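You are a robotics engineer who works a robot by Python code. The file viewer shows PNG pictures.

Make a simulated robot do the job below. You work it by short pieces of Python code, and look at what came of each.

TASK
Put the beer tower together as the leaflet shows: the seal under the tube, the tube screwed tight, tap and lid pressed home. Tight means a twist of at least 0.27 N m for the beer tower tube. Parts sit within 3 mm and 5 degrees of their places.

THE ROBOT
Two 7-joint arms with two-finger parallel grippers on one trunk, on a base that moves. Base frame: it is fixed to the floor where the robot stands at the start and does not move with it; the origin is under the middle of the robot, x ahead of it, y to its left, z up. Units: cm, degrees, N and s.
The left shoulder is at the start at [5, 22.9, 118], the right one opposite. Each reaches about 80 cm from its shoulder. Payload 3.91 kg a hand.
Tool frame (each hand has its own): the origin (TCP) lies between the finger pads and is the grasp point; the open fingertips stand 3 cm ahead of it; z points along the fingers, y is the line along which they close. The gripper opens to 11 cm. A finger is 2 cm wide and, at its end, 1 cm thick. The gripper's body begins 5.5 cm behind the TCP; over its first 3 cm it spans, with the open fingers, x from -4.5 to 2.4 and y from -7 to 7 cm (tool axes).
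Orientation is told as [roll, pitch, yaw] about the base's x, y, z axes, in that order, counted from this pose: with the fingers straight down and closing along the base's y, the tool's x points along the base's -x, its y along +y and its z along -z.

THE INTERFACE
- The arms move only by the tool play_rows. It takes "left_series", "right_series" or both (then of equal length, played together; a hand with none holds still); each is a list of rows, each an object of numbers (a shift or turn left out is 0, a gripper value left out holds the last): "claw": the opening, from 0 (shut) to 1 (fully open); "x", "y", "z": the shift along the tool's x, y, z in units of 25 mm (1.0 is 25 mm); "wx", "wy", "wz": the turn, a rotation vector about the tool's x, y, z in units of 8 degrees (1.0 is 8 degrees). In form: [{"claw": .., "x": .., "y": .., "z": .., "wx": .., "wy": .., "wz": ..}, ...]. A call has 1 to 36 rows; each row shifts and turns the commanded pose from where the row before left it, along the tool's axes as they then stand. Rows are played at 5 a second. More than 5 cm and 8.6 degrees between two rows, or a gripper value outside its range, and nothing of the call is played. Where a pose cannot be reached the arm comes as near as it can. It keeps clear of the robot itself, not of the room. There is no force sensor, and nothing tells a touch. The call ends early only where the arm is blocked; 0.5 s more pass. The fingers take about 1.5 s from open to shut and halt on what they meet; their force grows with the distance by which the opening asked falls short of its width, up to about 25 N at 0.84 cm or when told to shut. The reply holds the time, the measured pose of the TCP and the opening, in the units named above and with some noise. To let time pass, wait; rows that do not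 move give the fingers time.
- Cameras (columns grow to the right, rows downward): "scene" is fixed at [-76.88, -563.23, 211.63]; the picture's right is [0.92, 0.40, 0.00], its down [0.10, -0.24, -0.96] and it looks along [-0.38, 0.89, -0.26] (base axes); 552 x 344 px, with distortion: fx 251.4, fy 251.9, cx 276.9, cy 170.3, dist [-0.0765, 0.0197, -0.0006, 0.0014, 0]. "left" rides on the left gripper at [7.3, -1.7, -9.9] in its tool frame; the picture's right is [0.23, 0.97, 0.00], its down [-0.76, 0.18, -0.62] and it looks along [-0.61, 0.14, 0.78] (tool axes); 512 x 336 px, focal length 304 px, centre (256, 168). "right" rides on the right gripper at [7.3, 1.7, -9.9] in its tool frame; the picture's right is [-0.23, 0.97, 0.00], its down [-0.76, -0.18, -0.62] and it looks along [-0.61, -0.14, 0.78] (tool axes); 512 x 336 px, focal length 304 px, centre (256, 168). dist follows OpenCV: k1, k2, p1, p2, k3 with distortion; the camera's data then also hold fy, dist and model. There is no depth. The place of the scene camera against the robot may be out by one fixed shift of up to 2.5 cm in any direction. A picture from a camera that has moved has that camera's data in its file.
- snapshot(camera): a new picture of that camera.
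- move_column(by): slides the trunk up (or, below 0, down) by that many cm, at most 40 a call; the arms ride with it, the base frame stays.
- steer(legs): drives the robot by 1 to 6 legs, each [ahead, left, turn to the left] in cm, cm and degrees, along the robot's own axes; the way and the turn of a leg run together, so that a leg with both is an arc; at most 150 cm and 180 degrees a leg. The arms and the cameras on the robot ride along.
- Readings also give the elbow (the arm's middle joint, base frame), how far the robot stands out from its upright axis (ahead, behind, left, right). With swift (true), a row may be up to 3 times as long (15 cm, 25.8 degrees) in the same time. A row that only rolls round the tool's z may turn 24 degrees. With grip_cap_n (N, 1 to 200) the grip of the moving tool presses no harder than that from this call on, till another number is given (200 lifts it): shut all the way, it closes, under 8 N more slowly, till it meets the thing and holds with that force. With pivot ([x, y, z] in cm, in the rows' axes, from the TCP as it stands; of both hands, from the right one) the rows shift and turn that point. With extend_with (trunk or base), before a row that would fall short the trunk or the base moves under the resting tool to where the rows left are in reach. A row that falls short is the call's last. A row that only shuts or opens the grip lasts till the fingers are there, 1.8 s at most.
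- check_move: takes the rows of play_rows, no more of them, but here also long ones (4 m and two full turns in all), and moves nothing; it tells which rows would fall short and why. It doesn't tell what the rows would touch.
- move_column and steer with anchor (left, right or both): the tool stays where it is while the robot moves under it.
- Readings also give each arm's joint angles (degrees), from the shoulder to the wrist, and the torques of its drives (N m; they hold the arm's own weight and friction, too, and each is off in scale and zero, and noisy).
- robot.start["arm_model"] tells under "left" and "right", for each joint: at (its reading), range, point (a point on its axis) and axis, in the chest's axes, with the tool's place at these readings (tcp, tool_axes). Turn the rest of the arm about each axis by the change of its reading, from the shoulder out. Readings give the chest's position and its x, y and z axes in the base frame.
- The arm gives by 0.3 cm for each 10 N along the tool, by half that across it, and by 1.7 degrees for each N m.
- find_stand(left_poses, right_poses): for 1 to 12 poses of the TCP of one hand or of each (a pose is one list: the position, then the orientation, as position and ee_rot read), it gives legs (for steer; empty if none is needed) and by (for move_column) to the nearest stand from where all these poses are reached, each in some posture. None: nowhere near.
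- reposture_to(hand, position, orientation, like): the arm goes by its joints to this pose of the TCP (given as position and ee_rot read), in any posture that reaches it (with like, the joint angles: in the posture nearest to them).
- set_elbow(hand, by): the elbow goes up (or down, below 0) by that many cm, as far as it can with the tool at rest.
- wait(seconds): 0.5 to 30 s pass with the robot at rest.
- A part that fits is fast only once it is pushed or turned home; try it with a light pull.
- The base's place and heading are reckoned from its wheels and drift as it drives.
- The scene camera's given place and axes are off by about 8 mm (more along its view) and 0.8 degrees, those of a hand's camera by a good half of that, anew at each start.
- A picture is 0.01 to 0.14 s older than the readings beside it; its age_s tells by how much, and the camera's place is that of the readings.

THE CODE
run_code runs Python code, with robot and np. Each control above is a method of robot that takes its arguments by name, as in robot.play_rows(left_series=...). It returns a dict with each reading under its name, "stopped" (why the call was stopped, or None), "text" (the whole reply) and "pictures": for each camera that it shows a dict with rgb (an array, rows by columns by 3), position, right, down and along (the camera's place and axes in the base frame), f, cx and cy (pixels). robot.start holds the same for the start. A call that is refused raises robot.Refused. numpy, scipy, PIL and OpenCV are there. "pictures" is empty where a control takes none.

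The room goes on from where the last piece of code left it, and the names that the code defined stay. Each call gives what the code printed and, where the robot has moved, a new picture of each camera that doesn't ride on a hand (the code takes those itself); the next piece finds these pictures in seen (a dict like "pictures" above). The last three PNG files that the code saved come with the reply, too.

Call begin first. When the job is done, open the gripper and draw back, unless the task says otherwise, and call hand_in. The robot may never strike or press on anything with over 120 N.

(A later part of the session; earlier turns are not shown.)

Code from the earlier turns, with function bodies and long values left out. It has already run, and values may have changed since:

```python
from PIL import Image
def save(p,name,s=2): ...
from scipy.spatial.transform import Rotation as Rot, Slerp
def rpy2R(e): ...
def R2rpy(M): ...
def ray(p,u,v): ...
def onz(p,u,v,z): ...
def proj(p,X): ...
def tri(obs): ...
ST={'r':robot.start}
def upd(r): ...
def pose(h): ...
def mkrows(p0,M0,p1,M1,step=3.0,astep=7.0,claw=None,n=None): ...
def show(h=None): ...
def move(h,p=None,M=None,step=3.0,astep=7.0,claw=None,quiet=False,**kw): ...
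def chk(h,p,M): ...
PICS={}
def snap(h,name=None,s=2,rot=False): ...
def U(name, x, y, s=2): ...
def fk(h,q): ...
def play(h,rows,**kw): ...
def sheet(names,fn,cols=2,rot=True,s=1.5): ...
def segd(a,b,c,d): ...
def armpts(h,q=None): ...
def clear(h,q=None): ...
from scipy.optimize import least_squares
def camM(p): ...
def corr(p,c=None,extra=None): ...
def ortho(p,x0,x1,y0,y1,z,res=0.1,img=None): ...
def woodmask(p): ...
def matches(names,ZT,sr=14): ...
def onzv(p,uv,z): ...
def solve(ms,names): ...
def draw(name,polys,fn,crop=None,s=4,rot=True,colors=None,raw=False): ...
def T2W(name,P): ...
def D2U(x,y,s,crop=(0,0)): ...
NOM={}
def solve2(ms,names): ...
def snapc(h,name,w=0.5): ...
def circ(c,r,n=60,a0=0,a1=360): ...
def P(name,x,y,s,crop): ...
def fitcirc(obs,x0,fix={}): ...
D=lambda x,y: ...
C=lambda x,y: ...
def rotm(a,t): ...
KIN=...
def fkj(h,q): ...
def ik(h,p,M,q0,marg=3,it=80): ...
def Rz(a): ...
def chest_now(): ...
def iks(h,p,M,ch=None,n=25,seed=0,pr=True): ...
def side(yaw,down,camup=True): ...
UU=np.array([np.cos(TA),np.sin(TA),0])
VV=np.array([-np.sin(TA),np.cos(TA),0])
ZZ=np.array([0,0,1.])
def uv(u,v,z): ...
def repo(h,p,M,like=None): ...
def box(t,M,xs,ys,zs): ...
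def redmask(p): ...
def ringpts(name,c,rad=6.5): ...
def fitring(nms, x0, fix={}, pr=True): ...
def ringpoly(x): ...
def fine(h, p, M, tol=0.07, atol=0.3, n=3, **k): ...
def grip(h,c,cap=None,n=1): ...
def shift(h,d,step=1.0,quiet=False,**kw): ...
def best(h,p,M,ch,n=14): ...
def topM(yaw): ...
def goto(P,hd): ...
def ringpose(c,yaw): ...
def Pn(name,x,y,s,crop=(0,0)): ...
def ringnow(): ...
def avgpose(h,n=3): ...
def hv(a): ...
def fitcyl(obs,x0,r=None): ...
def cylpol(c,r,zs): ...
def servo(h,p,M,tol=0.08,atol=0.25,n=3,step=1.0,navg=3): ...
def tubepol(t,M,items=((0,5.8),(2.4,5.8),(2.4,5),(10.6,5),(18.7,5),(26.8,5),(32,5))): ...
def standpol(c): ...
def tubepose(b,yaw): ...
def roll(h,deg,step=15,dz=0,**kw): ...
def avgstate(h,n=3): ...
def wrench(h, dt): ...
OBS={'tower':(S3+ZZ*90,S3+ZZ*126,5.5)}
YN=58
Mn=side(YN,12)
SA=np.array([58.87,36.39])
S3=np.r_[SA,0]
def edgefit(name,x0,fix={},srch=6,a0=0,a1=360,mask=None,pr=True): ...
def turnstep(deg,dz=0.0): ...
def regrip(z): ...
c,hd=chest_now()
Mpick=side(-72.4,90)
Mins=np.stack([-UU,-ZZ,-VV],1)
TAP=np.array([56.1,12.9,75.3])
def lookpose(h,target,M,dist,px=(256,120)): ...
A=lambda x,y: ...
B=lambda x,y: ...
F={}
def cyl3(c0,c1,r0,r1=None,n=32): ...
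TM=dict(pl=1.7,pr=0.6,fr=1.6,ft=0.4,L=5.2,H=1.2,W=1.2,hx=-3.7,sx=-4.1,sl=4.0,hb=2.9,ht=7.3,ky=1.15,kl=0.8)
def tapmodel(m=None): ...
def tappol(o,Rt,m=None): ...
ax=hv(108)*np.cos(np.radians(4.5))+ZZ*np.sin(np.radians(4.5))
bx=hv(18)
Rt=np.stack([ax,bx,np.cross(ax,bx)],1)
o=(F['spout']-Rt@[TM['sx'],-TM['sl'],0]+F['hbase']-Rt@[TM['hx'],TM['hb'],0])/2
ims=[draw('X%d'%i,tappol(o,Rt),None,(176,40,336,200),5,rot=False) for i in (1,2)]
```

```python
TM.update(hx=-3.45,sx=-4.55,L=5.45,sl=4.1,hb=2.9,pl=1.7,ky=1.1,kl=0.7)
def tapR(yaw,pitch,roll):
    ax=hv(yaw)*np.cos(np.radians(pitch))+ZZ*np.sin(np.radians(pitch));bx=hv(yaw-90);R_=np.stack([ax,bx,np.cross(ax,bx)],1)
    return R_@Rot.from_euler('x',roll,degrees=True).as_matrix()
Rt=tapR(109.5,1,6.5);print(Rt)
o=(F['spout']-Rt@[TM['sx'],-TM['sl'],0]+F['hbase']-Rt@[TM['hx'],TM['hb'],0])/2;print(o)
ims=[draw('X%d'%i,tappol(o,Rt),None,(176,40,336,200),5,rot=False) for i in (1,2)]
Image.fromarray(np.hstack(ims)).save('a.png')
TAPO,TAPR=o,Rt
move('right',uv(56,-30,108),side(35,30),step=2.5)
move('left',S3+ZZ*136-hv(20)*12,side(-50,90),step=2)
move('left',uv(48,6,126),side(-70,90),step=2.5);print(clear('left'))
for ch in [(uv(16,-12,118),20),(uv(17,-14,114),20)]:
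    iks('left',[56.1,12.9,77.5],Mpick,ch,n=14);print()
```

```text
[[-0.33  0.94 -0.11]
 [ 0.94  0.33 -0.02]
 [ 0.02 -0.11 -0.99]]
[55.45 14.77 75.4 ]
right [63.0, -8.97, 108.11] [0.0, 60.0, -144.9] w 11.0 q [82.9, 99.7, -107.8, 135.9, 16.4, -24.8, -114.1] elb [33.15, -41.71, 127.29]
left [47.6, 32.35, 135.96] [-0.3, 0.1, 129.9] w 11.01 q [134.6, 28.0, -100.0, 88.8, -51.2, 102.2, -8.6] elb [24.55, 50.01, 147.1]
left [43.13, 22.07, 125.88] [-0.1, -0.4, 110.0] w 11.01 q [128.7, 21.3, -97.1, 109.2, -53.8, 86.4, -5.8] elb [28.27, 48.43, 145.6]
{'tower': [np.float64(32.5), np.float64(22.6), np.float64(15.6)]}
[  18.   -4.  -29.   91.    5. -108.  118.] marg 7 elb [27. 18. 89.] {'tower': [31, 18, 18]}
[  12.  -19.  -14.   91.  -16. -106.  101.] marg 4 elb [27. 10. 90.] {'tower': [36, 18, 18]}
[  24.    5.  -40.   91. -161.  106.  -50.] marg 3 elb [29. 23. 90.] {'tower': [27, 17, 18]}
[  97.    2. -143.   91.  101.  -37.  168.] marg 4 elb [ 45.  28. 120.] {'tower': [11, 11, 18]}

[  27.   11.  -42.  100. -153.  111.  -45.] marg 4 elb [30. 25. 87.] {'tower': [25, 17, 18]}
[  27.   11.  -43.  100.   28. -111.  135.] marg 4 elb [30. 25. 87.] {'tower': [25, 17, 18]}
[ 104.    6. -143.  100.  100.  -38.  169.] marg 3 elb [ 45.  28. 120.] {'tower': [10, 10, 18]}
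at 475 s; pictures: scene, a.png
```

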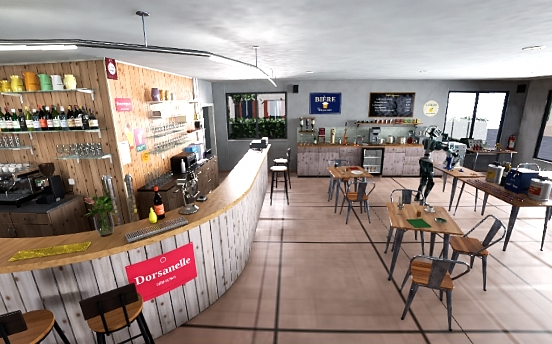

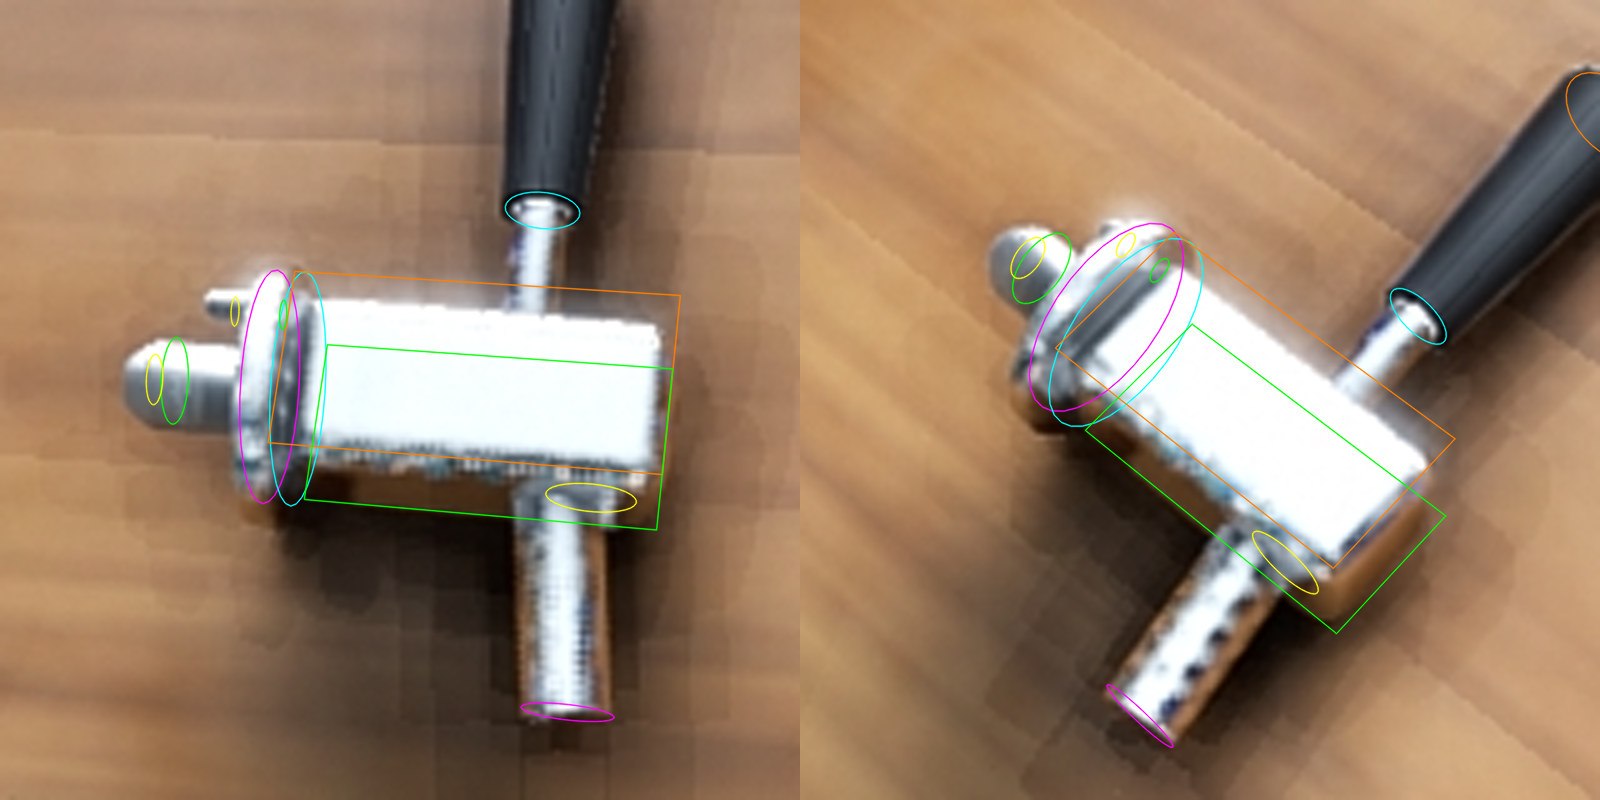

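```python
def sweep(h,p,M,q0,ch=None,every=6):
    c,hd=ch if ch is not None else chest_now();c=np.array(c,float);C=Rz(hd);pl=C.T@(np.array(p)-c);Ml=C.T@M;rg=KIN[h][5]
    q=ik(h,pl,Ml,q0,it=200)
    if q is None: print('none');return
    out=[q]
    for sg in (1,-1):
        qq=q.copy();prev=None
        for k in range(60):
            n=np.linalg.svd(fkj(h,qq)[3])[2][-1]
            n=n*(np.sign(n@prev) if prev is not None else sg*np.sign(n[2]));prev=n
            q2=ik(h,pl,Ml,qq+4*n)
            if q2 is None or np.abs(q2-qq).max()<0.5: break
            qq=q2
            if k%every==every-1: out.append(qq)
    out.sort(key=lambda q:q[2])
    for q in out:
        pp,MM,pts,_=fkj(h,q);s,e,w,t=[C@x+c for x in (pts[1],pts[3],pts[5],pp)]
        print(q.round(0),'marg',round(min((q-rg[:,0]).min(),(rg[:,1]-q).min())),'elb',e.round(0),{k:[round(segd(a,b,o[0],o[1])-o[2]) for a,b in ((s,e),(e,w),(w,t))] for k,o in OBS.items()})
for ch in [(uv(15,-14,120),20),(uv(15,-20,122),20),(uv(13,-8,118),20)]:
    print(ch);sweep('left',[56.1,12.9,77.5],Mpick,[65,15,-90,90,-120,70,-40],ch)
```

```text
(array([ 18.88,  -8.03, 120.  ]), 20)
[  89.   10. -136.   88.  -89.   44.  -15.] marg 11 elb [ 43.  29. 118.] {'tower': [11, 11, 18]}
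[  80.   17. -122.   88. -100.   55.  -16.] marg 25 elb [ 41.  32. 114.] {'tower': [13, 11, 18]}
[  70.   21. -107.   88. -109.   66.  -19.] marg 40 elb [ 38.  34. 109.] {'tower': [15, 12, 18]}
[  59.   23.  -91.   88. -119.   76.  -24.] marg 39 elb [ 36.  33. 105.] {'tower': [18, 13, 18]}
[  48.   22.  -76.   88. -129.   85.  -30.] marg 30 elb [ 33.  32. 100.] {'tower': [20, 14, 18]}
[  37.   18.  -61.   88. -139.   93.  -37.] marg 22 elb [31. 29. 97.] {'tower': [23, 16, 18]}
[  28.   12.  -47.   88. -151.   99.  -46.] marg 13 elb [29. 25. 94.] {'tower': [26, 17, 18]}
(array([ 20.94, -13.66, 122.  ]), 20)
[  88.   18. -139.   90.  -92.   40.  -18.] marg 8 elb [ 43.  27. 119.] {'tower': [13, 12, 18]}
[  79.   25. -124.   90. -102.   52.  -20.] marg 23 elb [ 40.  30. 115.] {'tower': [14, 12, 18]}
[  69.   30. -109.   90. -111.   62.  -24.] marg 38 elb [ 37.  31. 111.] {'tower': [17, 13, 18]}
[  57.   31.  -92.   90. -119.   71.  -29.] marg 44 elb [ 35.  31. 107.] {'tower': [19, 14, 18]}
[  46.   30.  -76.   90. -128.   80.  -35.] marg 35 elb [ 32.  30. 103.] {'tower': [22, 15, 18]}
[  35.   27.  -60.   90. -137.   88.  -42.] marg 27 elb [30. 27. 99.] {'tower': [25, 16, 18]}
[  26.   20.  -46.   90. -148.   94.  -50.] marg 16 elb [28. 23. 96.] {'tower': [28, 18, 18]}
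[  19.   12.  -32.   90. -160.   99.  -60.] marg 4 elb [27. 18. 94.] {'tower': [31, 18, 18]}
(array([ 14.95,  -3.07, 118.  ]), 20)
[  95.   -6. -144.   79.  -66.   39.  -22.] marg 3 elb [ 42.  27. 119.] {'tower': [14, 13, 18]}
[  89.    1. -133.   79.  -80.   48.  -18.] marg 14 elb [ 41.  30. 116.] {'tower': [13, 12, 18]}
[  81.    7. -119.   79.  -93.   59.  -18.] marg 28 elb [ 40.  33. 112.] {'tower': [14, 12, 18]}
[  71.   11. -105.   79. -105.   69.  -20.] marg 34 elb [ 38.  34. 108.] {'tower': [16, 12, 18]}
[  61.   12.  -90.   79. -117.   79.  -24.] marg 35 elb [ 35.  34. 103.] {'tower': [18, 13, 18]}
[  51.   11.  -75.   79. -129.   88.  -29.] marg 27 elb [33. 32. 99.] {'tower': [20, 14, 18]}
[  41.    7.  -61.   79. -141.   95.  -37.] marg 20 elb [31. 29. 95.] {'tower': [23, 16, 18]}
[  33.    1.  -47.   79. -155.  101.  -45.] marg 9 elb [29. 26. 93.] {'tower': [26, 17, 18]}
at 475 s; pictures: none, as the robot has not moved
```

```python
goto(uv(14,-14,0),20)
r=upd(robot.move_column(by=-7));print(r['chest position'])
Mpick=side(-70.5,90)
pg=TAPO+TAPR@[-1.6,0,0]
move('left',[48,10,105],Mpick,step=2.5);print(clear('left'))
move('left',np.r_[pg[:2],88],Mpick,step=2);print(clear('left'))
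grip('left',0.45,cap=25)
snapc('left','Y0')
draw('Y0',tappol(TAPO,TAPR),'a.png',s=3,rot=False);
```

```text
[17.7, -8.05, 20.1] None [17.66, -8.1, 127.49]
[17.74, -8.07, 120.56]
left [48.02, 10.0, 104.79] [0.0, -0.1, 109.3] w 11.01 q [115.8, 26.4, -110.2, 119.6, -73.1, 72.4, -4.4] elb [34.52, 35.55, 132.38]
{'tower': [np.float64(19.2), np.float64(16.4), np.float64(23.0)]}
left [56.0, 13.28, 88.46] [0.0, -0.2, 109.3] w 11.01 q [95.7, 19.2, -121.4, 96.9, -87.7, 60.3, -15.2] elb [39.78, 33.68, 122.14]
{'tower': [np.float64(14.0), np.float64(11.3), np.float64(17.9)]}
left width 4.95
at 485 s; pictures: scene, a.png
```

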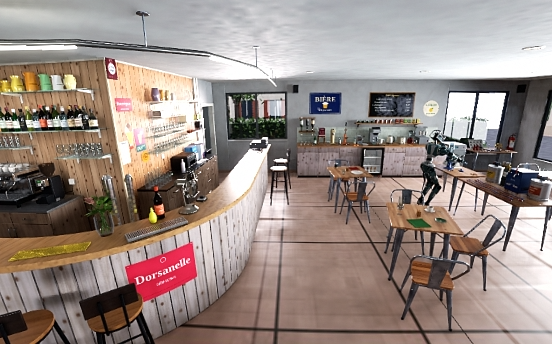

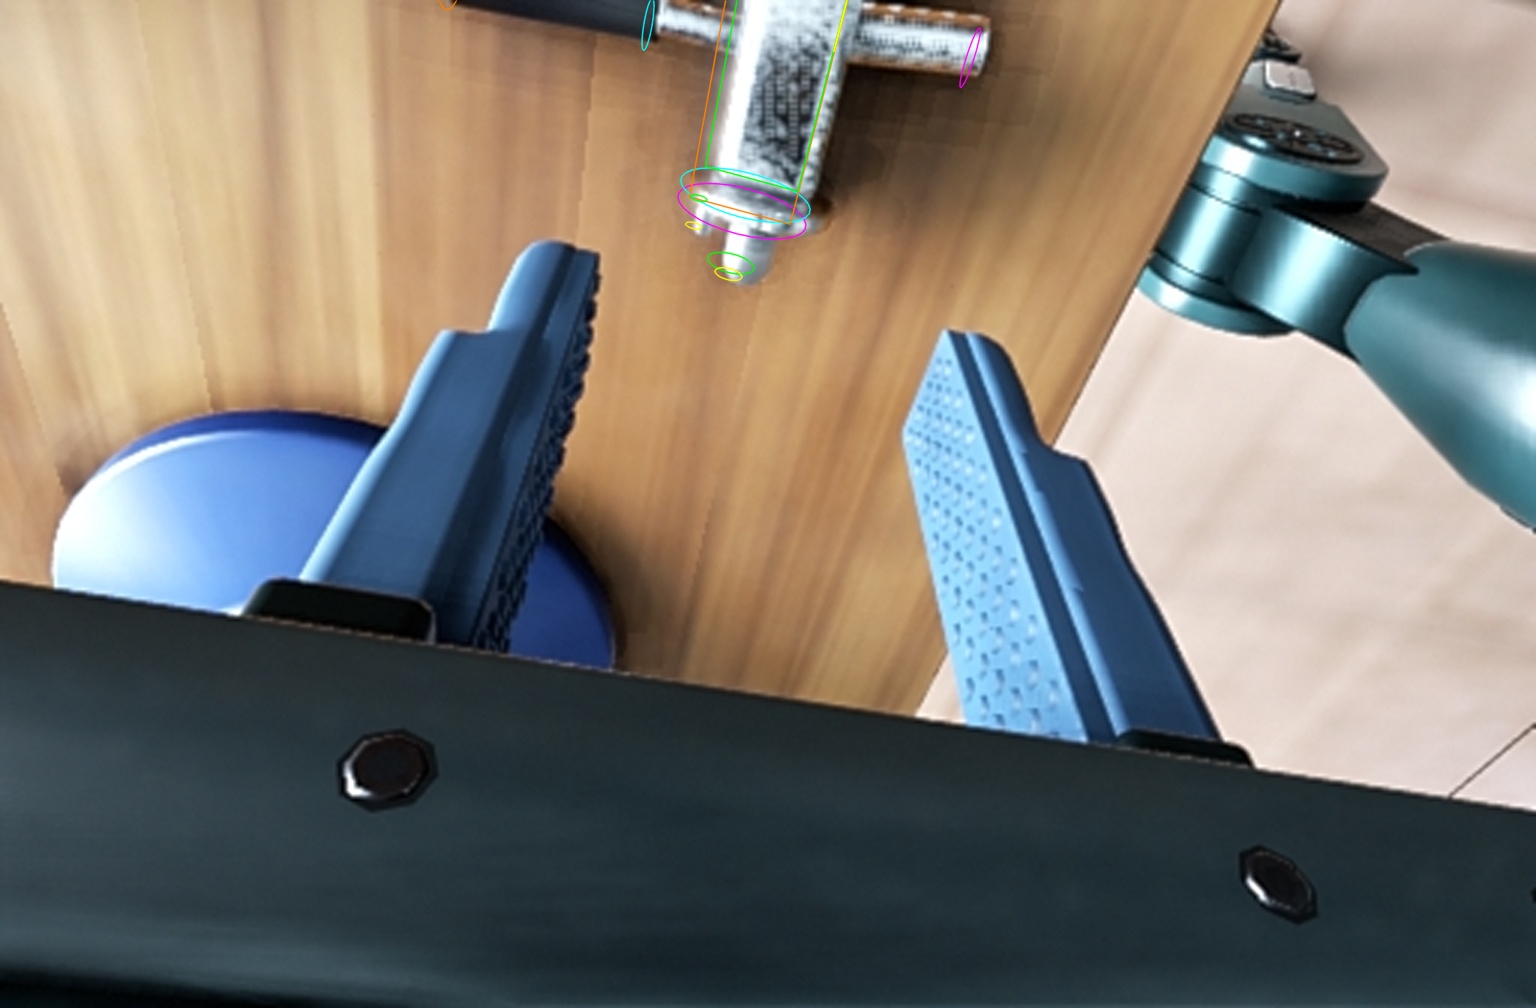

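```python
TAPO=TAPO+Mpick[:,1]*0.33
TM.update(pl=1.9)
pg=TAPO+TAPR@[-1.7,0,0]
move('left',np.r_[pg[:2],81.5],Mpick,step=1.2)
servo('left',np.r_[pg[:2],81.5],Mpick,n=1)
snapc('left','Y1')
t,M=PICS['Y1']['tcp']
fing=[t+np.array([[-1,y,z],[1,y,z],[1,y*1.6,z],[-1,y*1.6,z],[-1,y,z]])@M.T for y in (-1.2,1.2) for z in (t[2]-75.4,)]
draw('Y1',tappol(TAPO,TAPR)[:9]+fing,'a.png',(130,0,400,170),s=5,rot=False);
```

```text
left [55.74, 13.0, 81.32] [0.1, 0.3, 109.7] w 4.95 q [86.9, 16.1, -124.9, 90.0, -93.5, 54.0, -14.3] elb [40.43, 32.14, 118.11]
left err [ 0.01 -0.13  0.1 ] [ 0.16  0.16 -0.2 ] q [87.2, 15.8, -124.9, 90.1, -93.3, 54.6, -14.7]
at 491 s; pictures: scene, a.png
```

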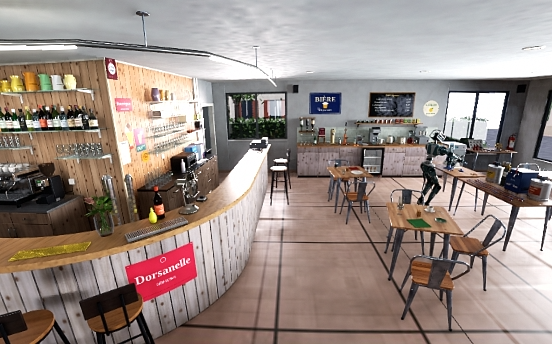

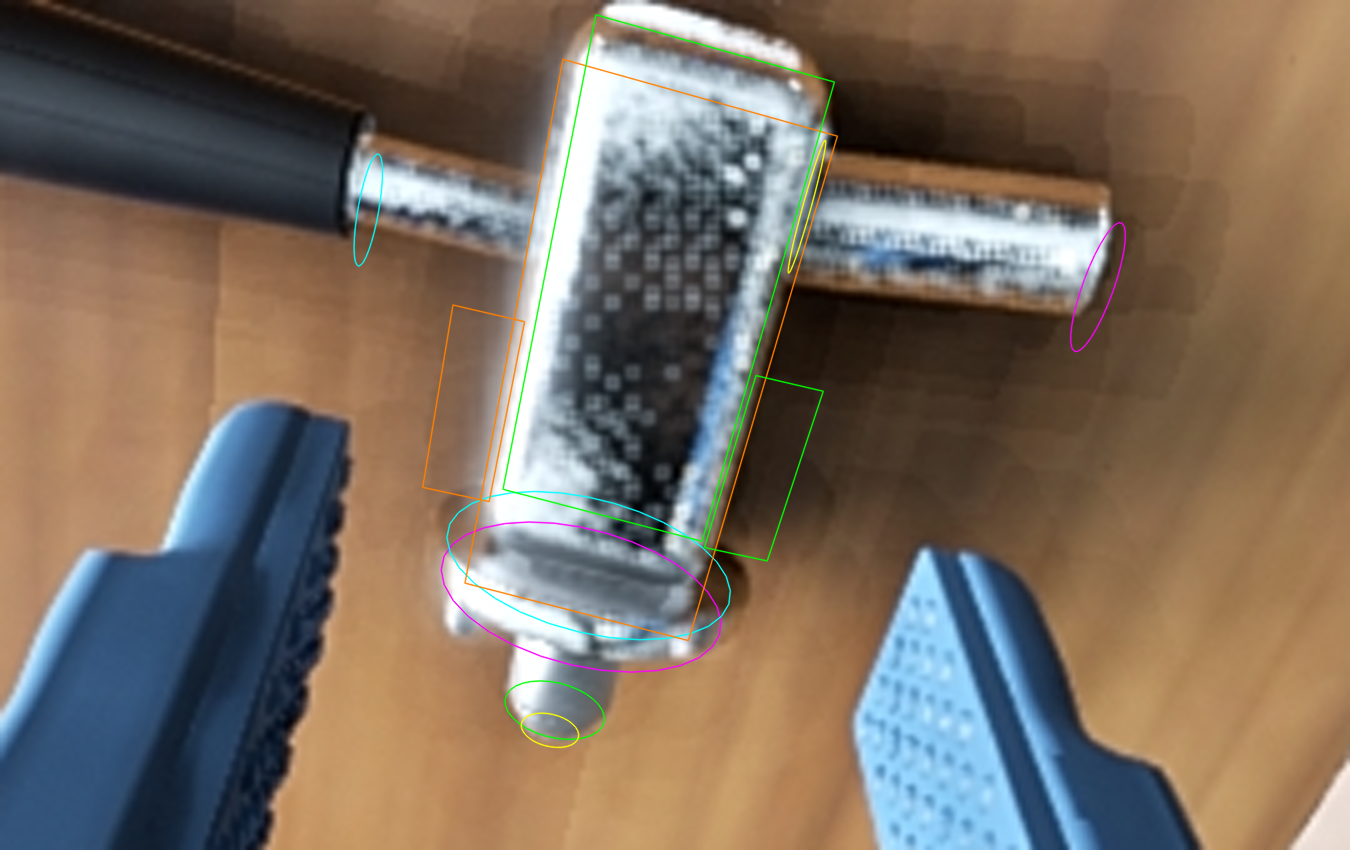

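```python
t,M,tq0=avgstate('left',2);pg=t+M[:,0]*0.05;pg[2]=77.4
grip('left',0.38)
shift('left',pg-t+ZZ*0.8,0.7)
t,M,tq0=avgstate('left',2)
shift('left',pg-t,0.4)
t,M,tq=avgstate('left',2);print(t,wrench('left',tq-tq0))
snapc('left','Y2',0)
grip('left',0,cap=8)
grip('left',0,cap=25)
snapc('left','Y3')
ims=[draw(n,[],None,(130,0,400,220),3,rot=False) for n in ('Y2','Y3')]
Image.fromarray(np.hstack(ims)).save('a.png')
```

```text
left width 4.13
left [55.69, 12.85, 78.0] [0.1, -0.2, 109.3] w 4.13 q [82.7, 14.1, -126.0, 85.3, -95.2, 52.2, -15.5] elb [40.72, 30.87, 115.52]
left [55.75, 13.0, 77.5] [0.2, -0.2, 109.3] w 4.13 q [82.0, 13.8, -126.1, 84.5, -95.5, 51.9, -15.7] elb [41.01, 31.01, 115.44]
[55.77 13.   77.52] [-0.18 -0.12 -0.31 -0.   -0.03  0.  ]
left width 2.37
left width 2.34
at 499 s; pictures: scene, a.png
```

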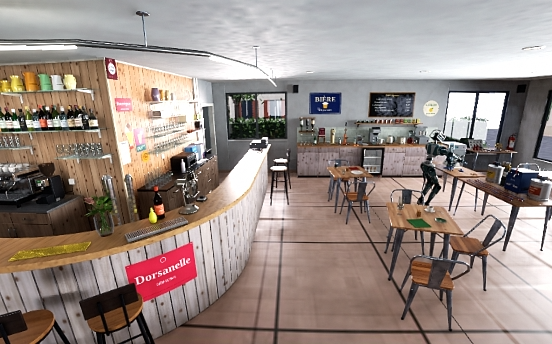

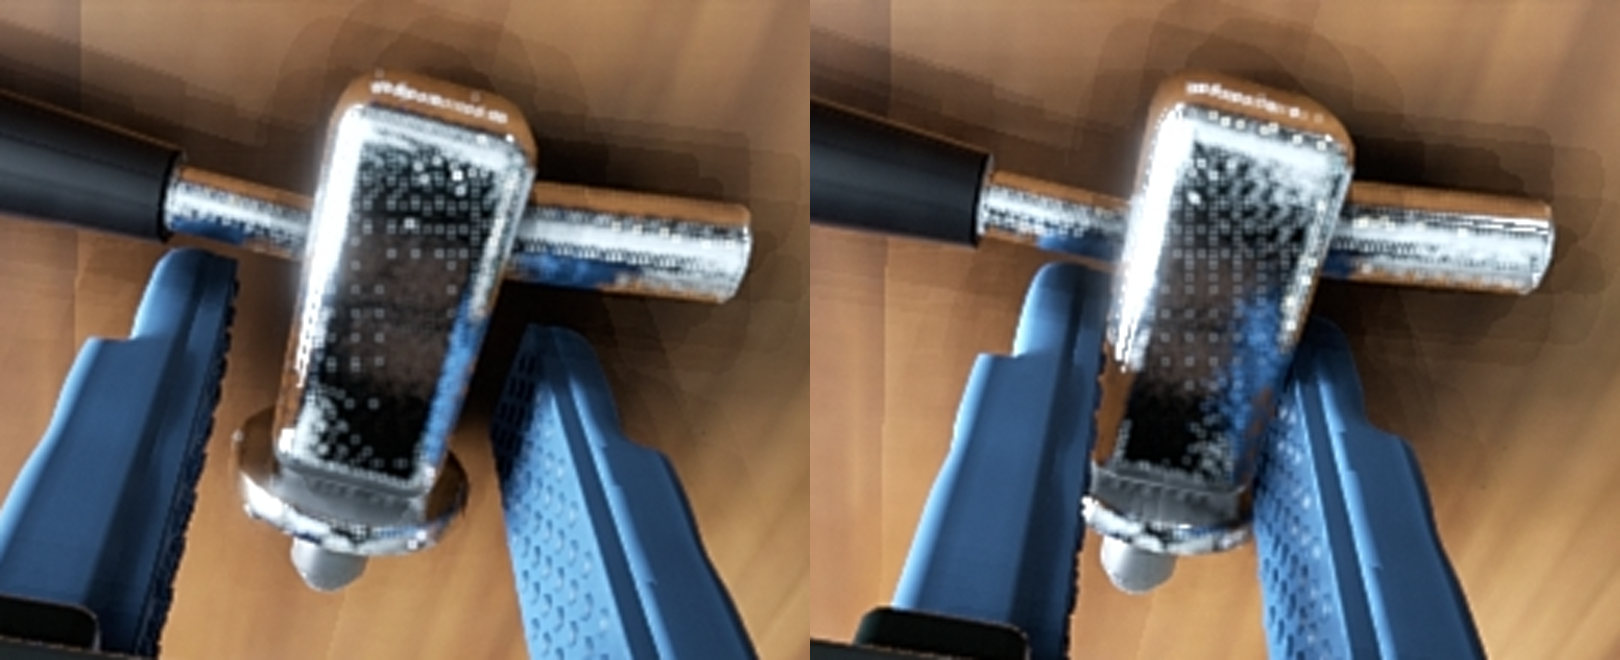

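```python
shift('left',[0,0,4],0.8)
snapc('left','Y4')
move('left',uv(50,-6,96),Mpick,step=2);print(clear('left'))
move('left',uv(46,-2,102),Mpick,step=2);print(clear('left'))
goto(uv(14,0,0),20);print(clear('left'),clear('right'))
snapc('left','Y5')
ims=[draw(n,[],None,(130,0,400,220),3,rot=False) for n in ('Y4','Y5')]
Image.fromarray(np.hstack(ims)).save('a.png')
sweep('left',uv(58,16,93.2),Mins,[64,54,-101,90,8,55,141])
```

```text
left [55.76, 13.0, 81.42] [0.1, -0.2, 109.3] w 2.34 q [88.4, 15.6, -125.7, 90.5, -92.2, 54.2, -14.7] elb [40.55, 32.09, 118.05]
left [49.05, 11.6, 95.99] [0.0, 0.0, 109.7] w 2.34 q [107.4, 25.4, -118.8, 117.6, -85.0, 64.4, -3.2] elb [36.57, 35.71, 128.02]
{'tower': [np.float64(16.8), np.float64(14.5), np.float64(21.1)]}
left [43.93, 13.9, 102.04] [-0.1, 0.1, 109.6] w 2.34 q [116.7, 36.0, -116.1, 130.3, -79.2, 69.3, -2.9] elb [31.24, 39.22, 131.4]
{'tower': [np.float64(22.8), np.float64(18.0), np.float64(21.5)]}
[13.58, 5.19, 20.0] None [13.32, 4.85, 120.42]
{'tower': [np.float64(30.4), np.float64(16.2), np.float64(16.1)]} {'tower': [np.float64(55.5), np.float64(53.5), np.float64(43.6)]}
[  82.   47. -134.   82.   31.   68.  125.] marg 13 elb [ 23.  56. 116.] {'tower': [35, 18, 4]}
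[  73.   51. -118.   82.   19.   64.  132.] marg 29 elb [ 21.  57. 113.] {'tower': [37, 18, 4]}
[  63.   54. -101.   82.    8.   63.  140.] marg 32 elb [ 18.  57. 111.] {'tower': [39, 18, 4]}
[ 52.  54. -85.  82.  -4.  62. 147.] marg 25 elb [ 17.  56. 108.] {'tower': [40, 18, 4]}
[ 41.  52. -68.  82. -15.  64. 155.] marg 17 elb [ 15.  55. 105.] {'tower': [41, 18, 4]}
[ 31.  49. -52.  82. -26.  66. 163.] marg 9 elb [ 14.  53. 102.] {'tower': [41, 18, 4]}
at 507 s; pictures: scene, a.png
```

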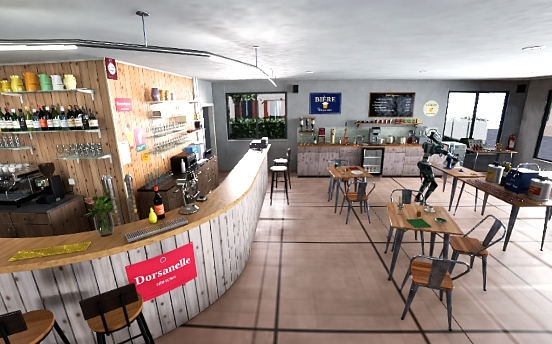

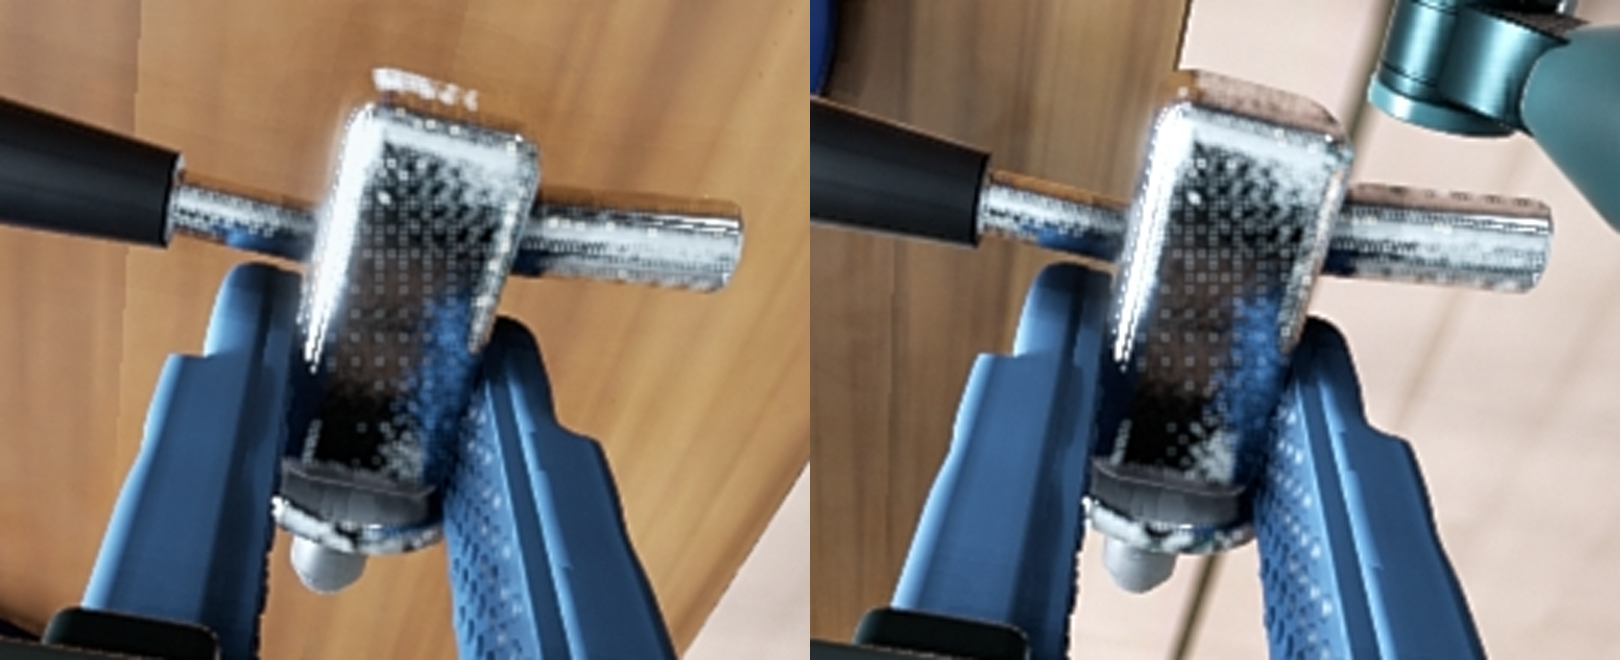

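```python
p1=uv(47,15,100)
r=chk('left',p1,side(-70,0))
if 'every row' in r['text']:
    move('left',p1,side(-70,0),astep=5);print(clear('left'))
    print([l for l in ST['r']['text'].split('\n') if 'allow' in l])
    print(robot.check_move(left_series=[dict(wz=-15/8)]*18)['text'])
```

```text
every row is in reach
left [39.08, 30.08, 100.12] [-168.5, 89.7, -58.4] w 2.34 q [61.6, 73.7, -98.5, 115.6, 3.5, 48.3, -128.9] elb [8.74, 59.02, 114.81]
{'tower': [np.float64(43.5), np.float64(23.1), np.float64(15.2)]}
["left joints allow a turn about the tool's z of: [50.0, -320.0]"]
every row is in reach
at 512 s; pictures: scene
```

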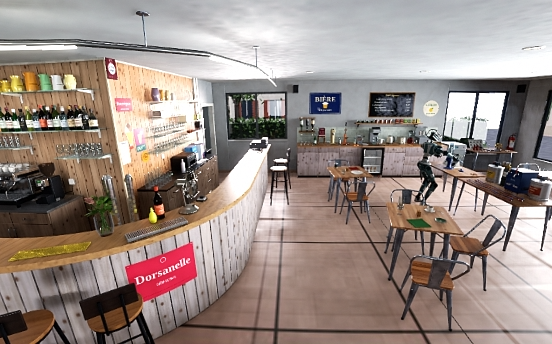

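```python
roll('left',-270,step=12);show('left')
print(Rot.from_matrix(pose('left')[1].T@Mins).as_rotvec(degrees=True))
S3=np.r_[58.7,36.5,0]
move('left',S3-UU*17+VV*2.1+ZZ*93.2,Mins,step=1.5);print(clear('left'))
snapc('left','Z0')
draw('Z0',cylpol(S3,5.86,(95.65,))+[S3+ZZ*93.38-UU*6.33],'a.png',s=3,rot=False);
```

```text
left [39.11, 30.07, 100.09] [-89.9, 0.0, 20.0] w 2.34 q [84.3, 70.5, -125.4, 115.3, 14.7, 49.5, 130.8] elb [11.41, 59.14, 117.91]
[ 0.1  0.  -0. ]
left [41.99, 32.54, 93.09] [-89.9, -0.1, 20.0] w 2.34 q [74.0, 60.5, -123.2, 97.5, 18.4, 58.5, 124.4] elb [15.76, 58.01, 114.52]
{'tower': [np.float64(40.7), np.float64(21.8), np.float64(11.8)]}
at 519 s; pictures: scene, a.png
```

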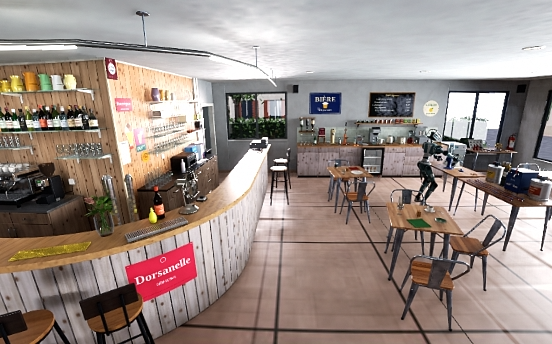

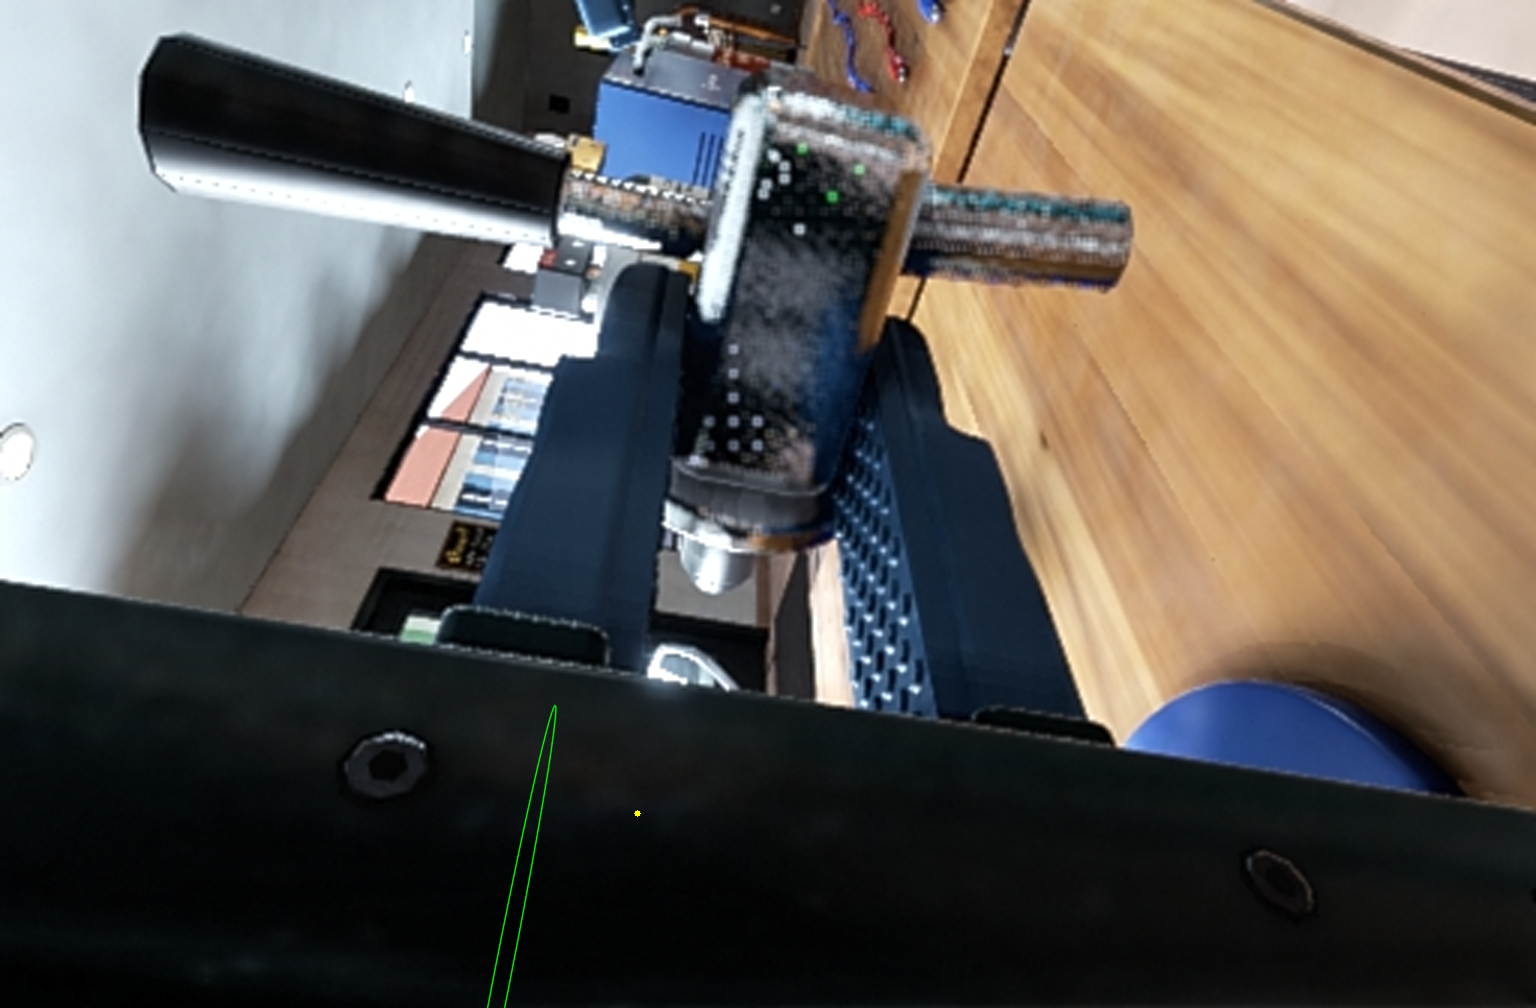

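```python
tgt=S3-UU*11+ZZ*93.3
for i,(yaw,dn,dist,px) in enumerate([(62,10,26,(256,100)),(105,0,25,(256,90)),(100,50,27,(256,110))]):
    M=side(yaw,dn);p=lookpose('right',tgt,M,dist,px);print(p,(p-S3)@UU,(p-S3)@VV)
    r=chk('right',p,M)
    if 'every row' not in r['text']: continue
    if i==2: move('right',pose('right')[0]+ZZ*8,side(100,25),step=2)
    move('right',p,M,step=2);print(clear('right'));snapc('right','Z%d'%(i+1));PICS['Z%d'%(i+1)]['other']=avgpose('left',2)
for i in (1,2,3):
    if 'Z%d'%i in PICS: draw('Z%d'%i,[],'z%d.png'%i,(110,0,400,200),5,rot=False)
```

```text
[43.29 21.11 99.31] -19.74330803327484 -9.19683703588738
right hand would fall short: row 3, 4 (row 3: joint 4 at its end (1 is at the shoulder); short by 4.7 cm and 4.0 degrees; another posture of the arm reaches the last pose; with extend_with the robot looks for a place from which the rows are in reach)
[52.41 20.44 95.91] -11.40408944979212 -12.941412892367621
every row is in reach
right [52.47, 20.39, 95.91] [67.8, 89.8, -6.8] w 11.0 q [76.0, 36.3, -119.0, 96.3, -136.1, -38.1, 22.4] elb [54.99, -22.12, 113.51]
{'tower': [np.float64(52.2), np.float64(28.8), np.float64(11.7)]}
[ 50.52  27.76 107.18] -10.678731306098175 -5.409919257458169
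every row is in reach
right [52.08, 20.45, 104.06] [-0.5, 64.9, -80.9] w 11.0 q [107.9, 36.5, -128.6, 116.3, -129.3, -7.4, 38.5] elb [55.36, -22.52, 127.72]
right [50.74, 27.6, 107.11] [-0.1, 40.0, -79.9] w 11.0 q [139.5, -4.6, -147.0, 103.8, -134.4, -20.4, 84.0] elb [44.33, -4.12, 142.39]
{'tower': [np.float64(40.6), np.float64(16.1), np.float64(6.4)]}
at 530 s; pictures: scene, z2.png, z3.png
```

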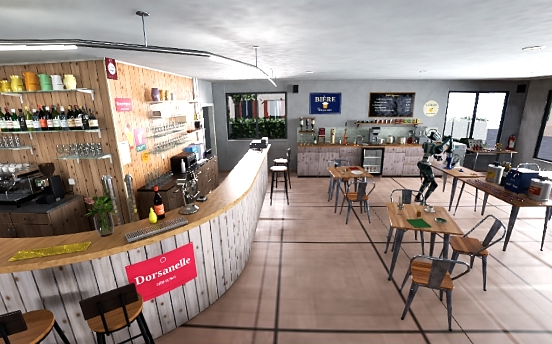

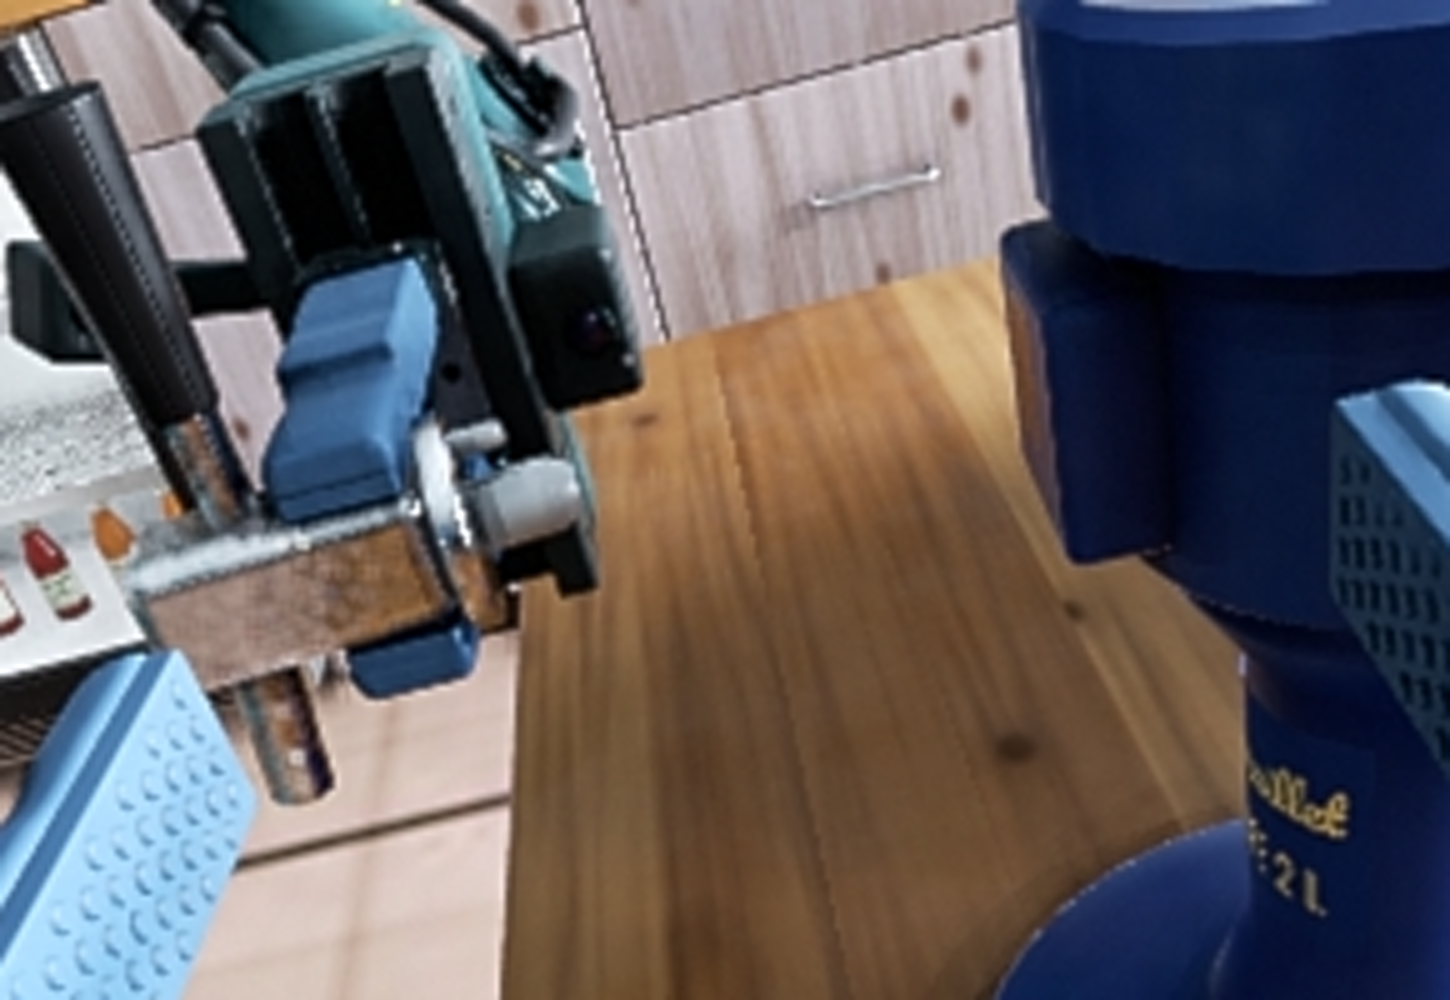

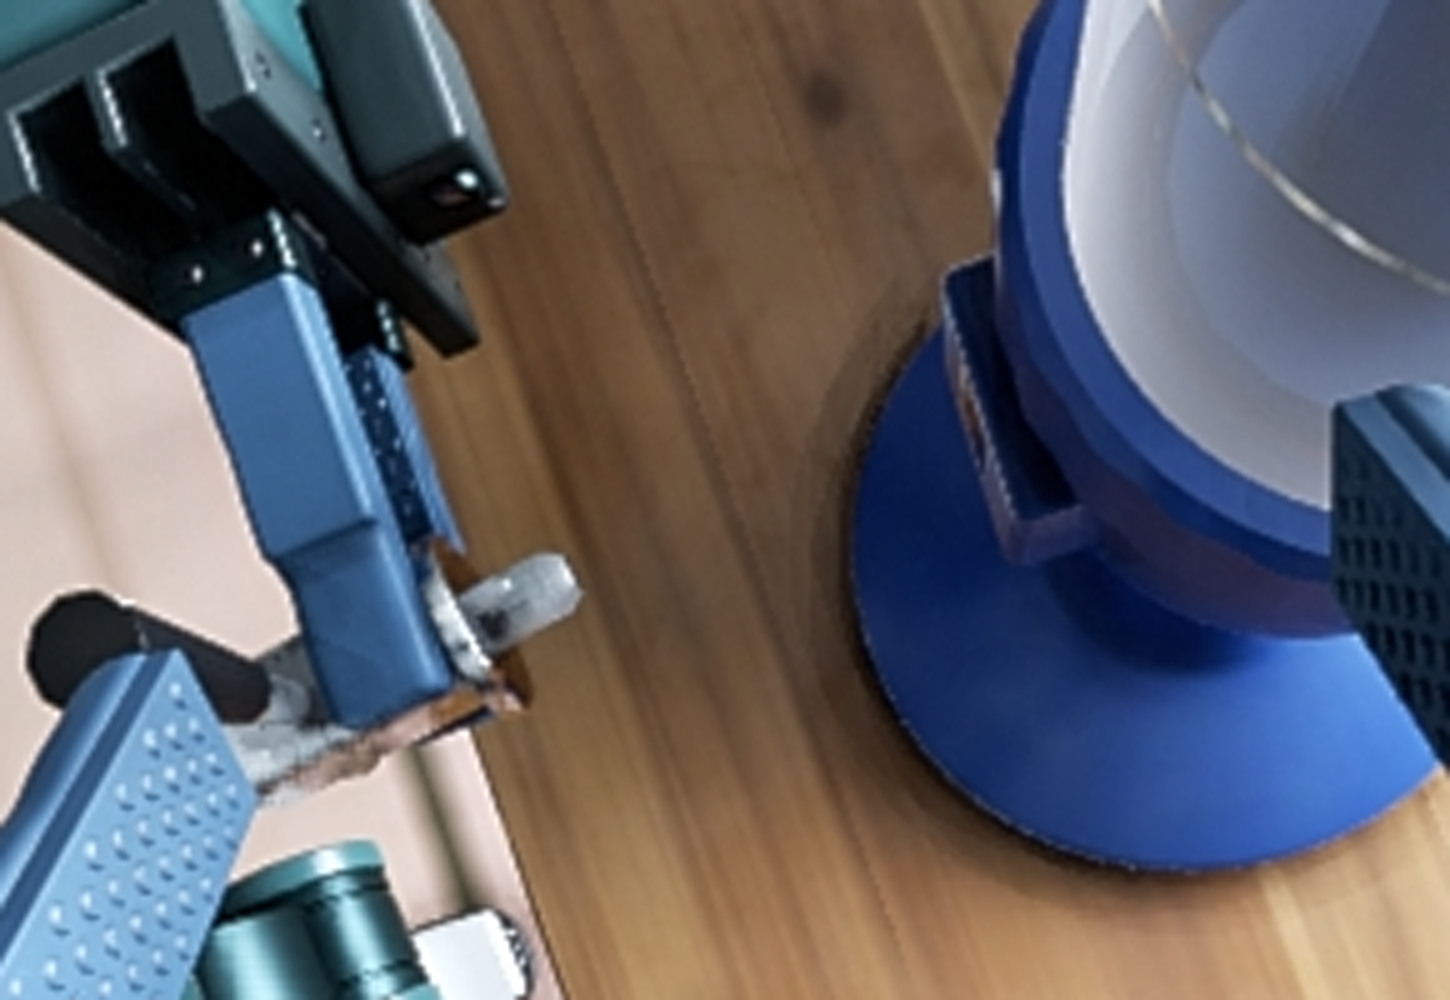

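```python
A=lambda x,y:Pn('Z2',x,y,5,(110,0));B=lambda x,y:Pn('Z3',x,y,5,(110,0));C=lambda x,y:Pn('Z0',x,y,3)
tl=(PICS['Z2']['other'][0]+PICS['Z3']['other'][0])/2;Ml=PICS['Z2']['other'][1];print(tl,PICS['Z0']['tcp'][0],PICS['Z2']['other'][0])
for n,obs in dict(tip=[A(577,493),B(572,577)],htop=[A(45,100),B(80,650),C(158,113)],hbase=[A(187,415),C(560,197)],spout=[A(300,790),C(1125,247)]).items():
    X,e=tri(obs);print(n,Ml.T@(X-tl),e)
def linedist(ob,p0,d):
    o,r=ray(*ob);n=np.cross(r,d);n/=np.linalg.norm(n);return abs(n@(o-p0))
sil=[A(500,472),A(545,460),A(510,547),A(560,533),B(470,590),B(530,558),B(510,645),B(565,615),C(680,552),C(755,562)]
def f(x):
    d=Ml@np.array([-np.cos(x[2]),0,np.sin(x[2])]);p0=tl+Ml@np.array([-3,x[0],x[1]]);return [linedist(o,p0,d)-x[3] for o in sil]+[x[2]/0.5]
s=least_squares(f,[0,2.1,0,0.6]);print(s.x,np.degrees(s.x[2]),s.fun)
# body's far side face, top edge, seen from above
for ob in (B(270,785),B(470,685)): print(Ml.T@(onz(*ob,tl[2]+1.0)-tl))
def bosspol(c,yaw,zc=93.38):
    u=hv(yaw);v=hv(yaw+90);c=np.r_[c[:2],zc]-u*6.33
    rect=lambda w,z0,z1,du=0:np.array([c+v*a*w+ZZ*b+u*du for a,b in((-1,z0),(1,z0),(1,z1),(-1,z1),(-1,z0))])
    return [rect(0.68,-1.08,1.08),rect(2.2,-2.75,1.75),circ(np.r_[c[:2]+u[:2]*6.33,95.65],5.86)]
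TAP_T=np.array([-1.6,0,s.x[1]]);TAP_R=np.array([[-1.,0,0],[0,-1,0],[0,0,1]])
for n in ('Z2','Z3'):
    t,M=PICS[n]['other'];draw(n,tappol(t+M@TAP_T,M@TAP_R)[:10]+bosspol(S3,20),n+'.png',(110,0,400,200),5,rot=False)
```

```text
[41.98 32.55 93.09] [41.85 32.53 93.2 ] [41.98 32.55 93.09]
tip [-3.36  0.02  1.51] [0.04, 0.04]
htop [ 1.94 -7.56  1.97] [0.18, 0.03, 0.16]
hbase [ 1.6  -3.27  3.08] [0.11, 0.11]
spout [3.05 3.96 2.07] [0.08, 0.08]
[-0.08  1.6  -0.02  0.59] -1.4095972537919328 [-0.02 -0.02  0.04  0.03 -0.04  0.05  0.03 -0.07  0.04 -0.04 -0.05]
[ 2.84 -1.01  3.23]
[-1.18 -1.    2.88]
at 530 s; pictures: Z2.png, Z3.png
```

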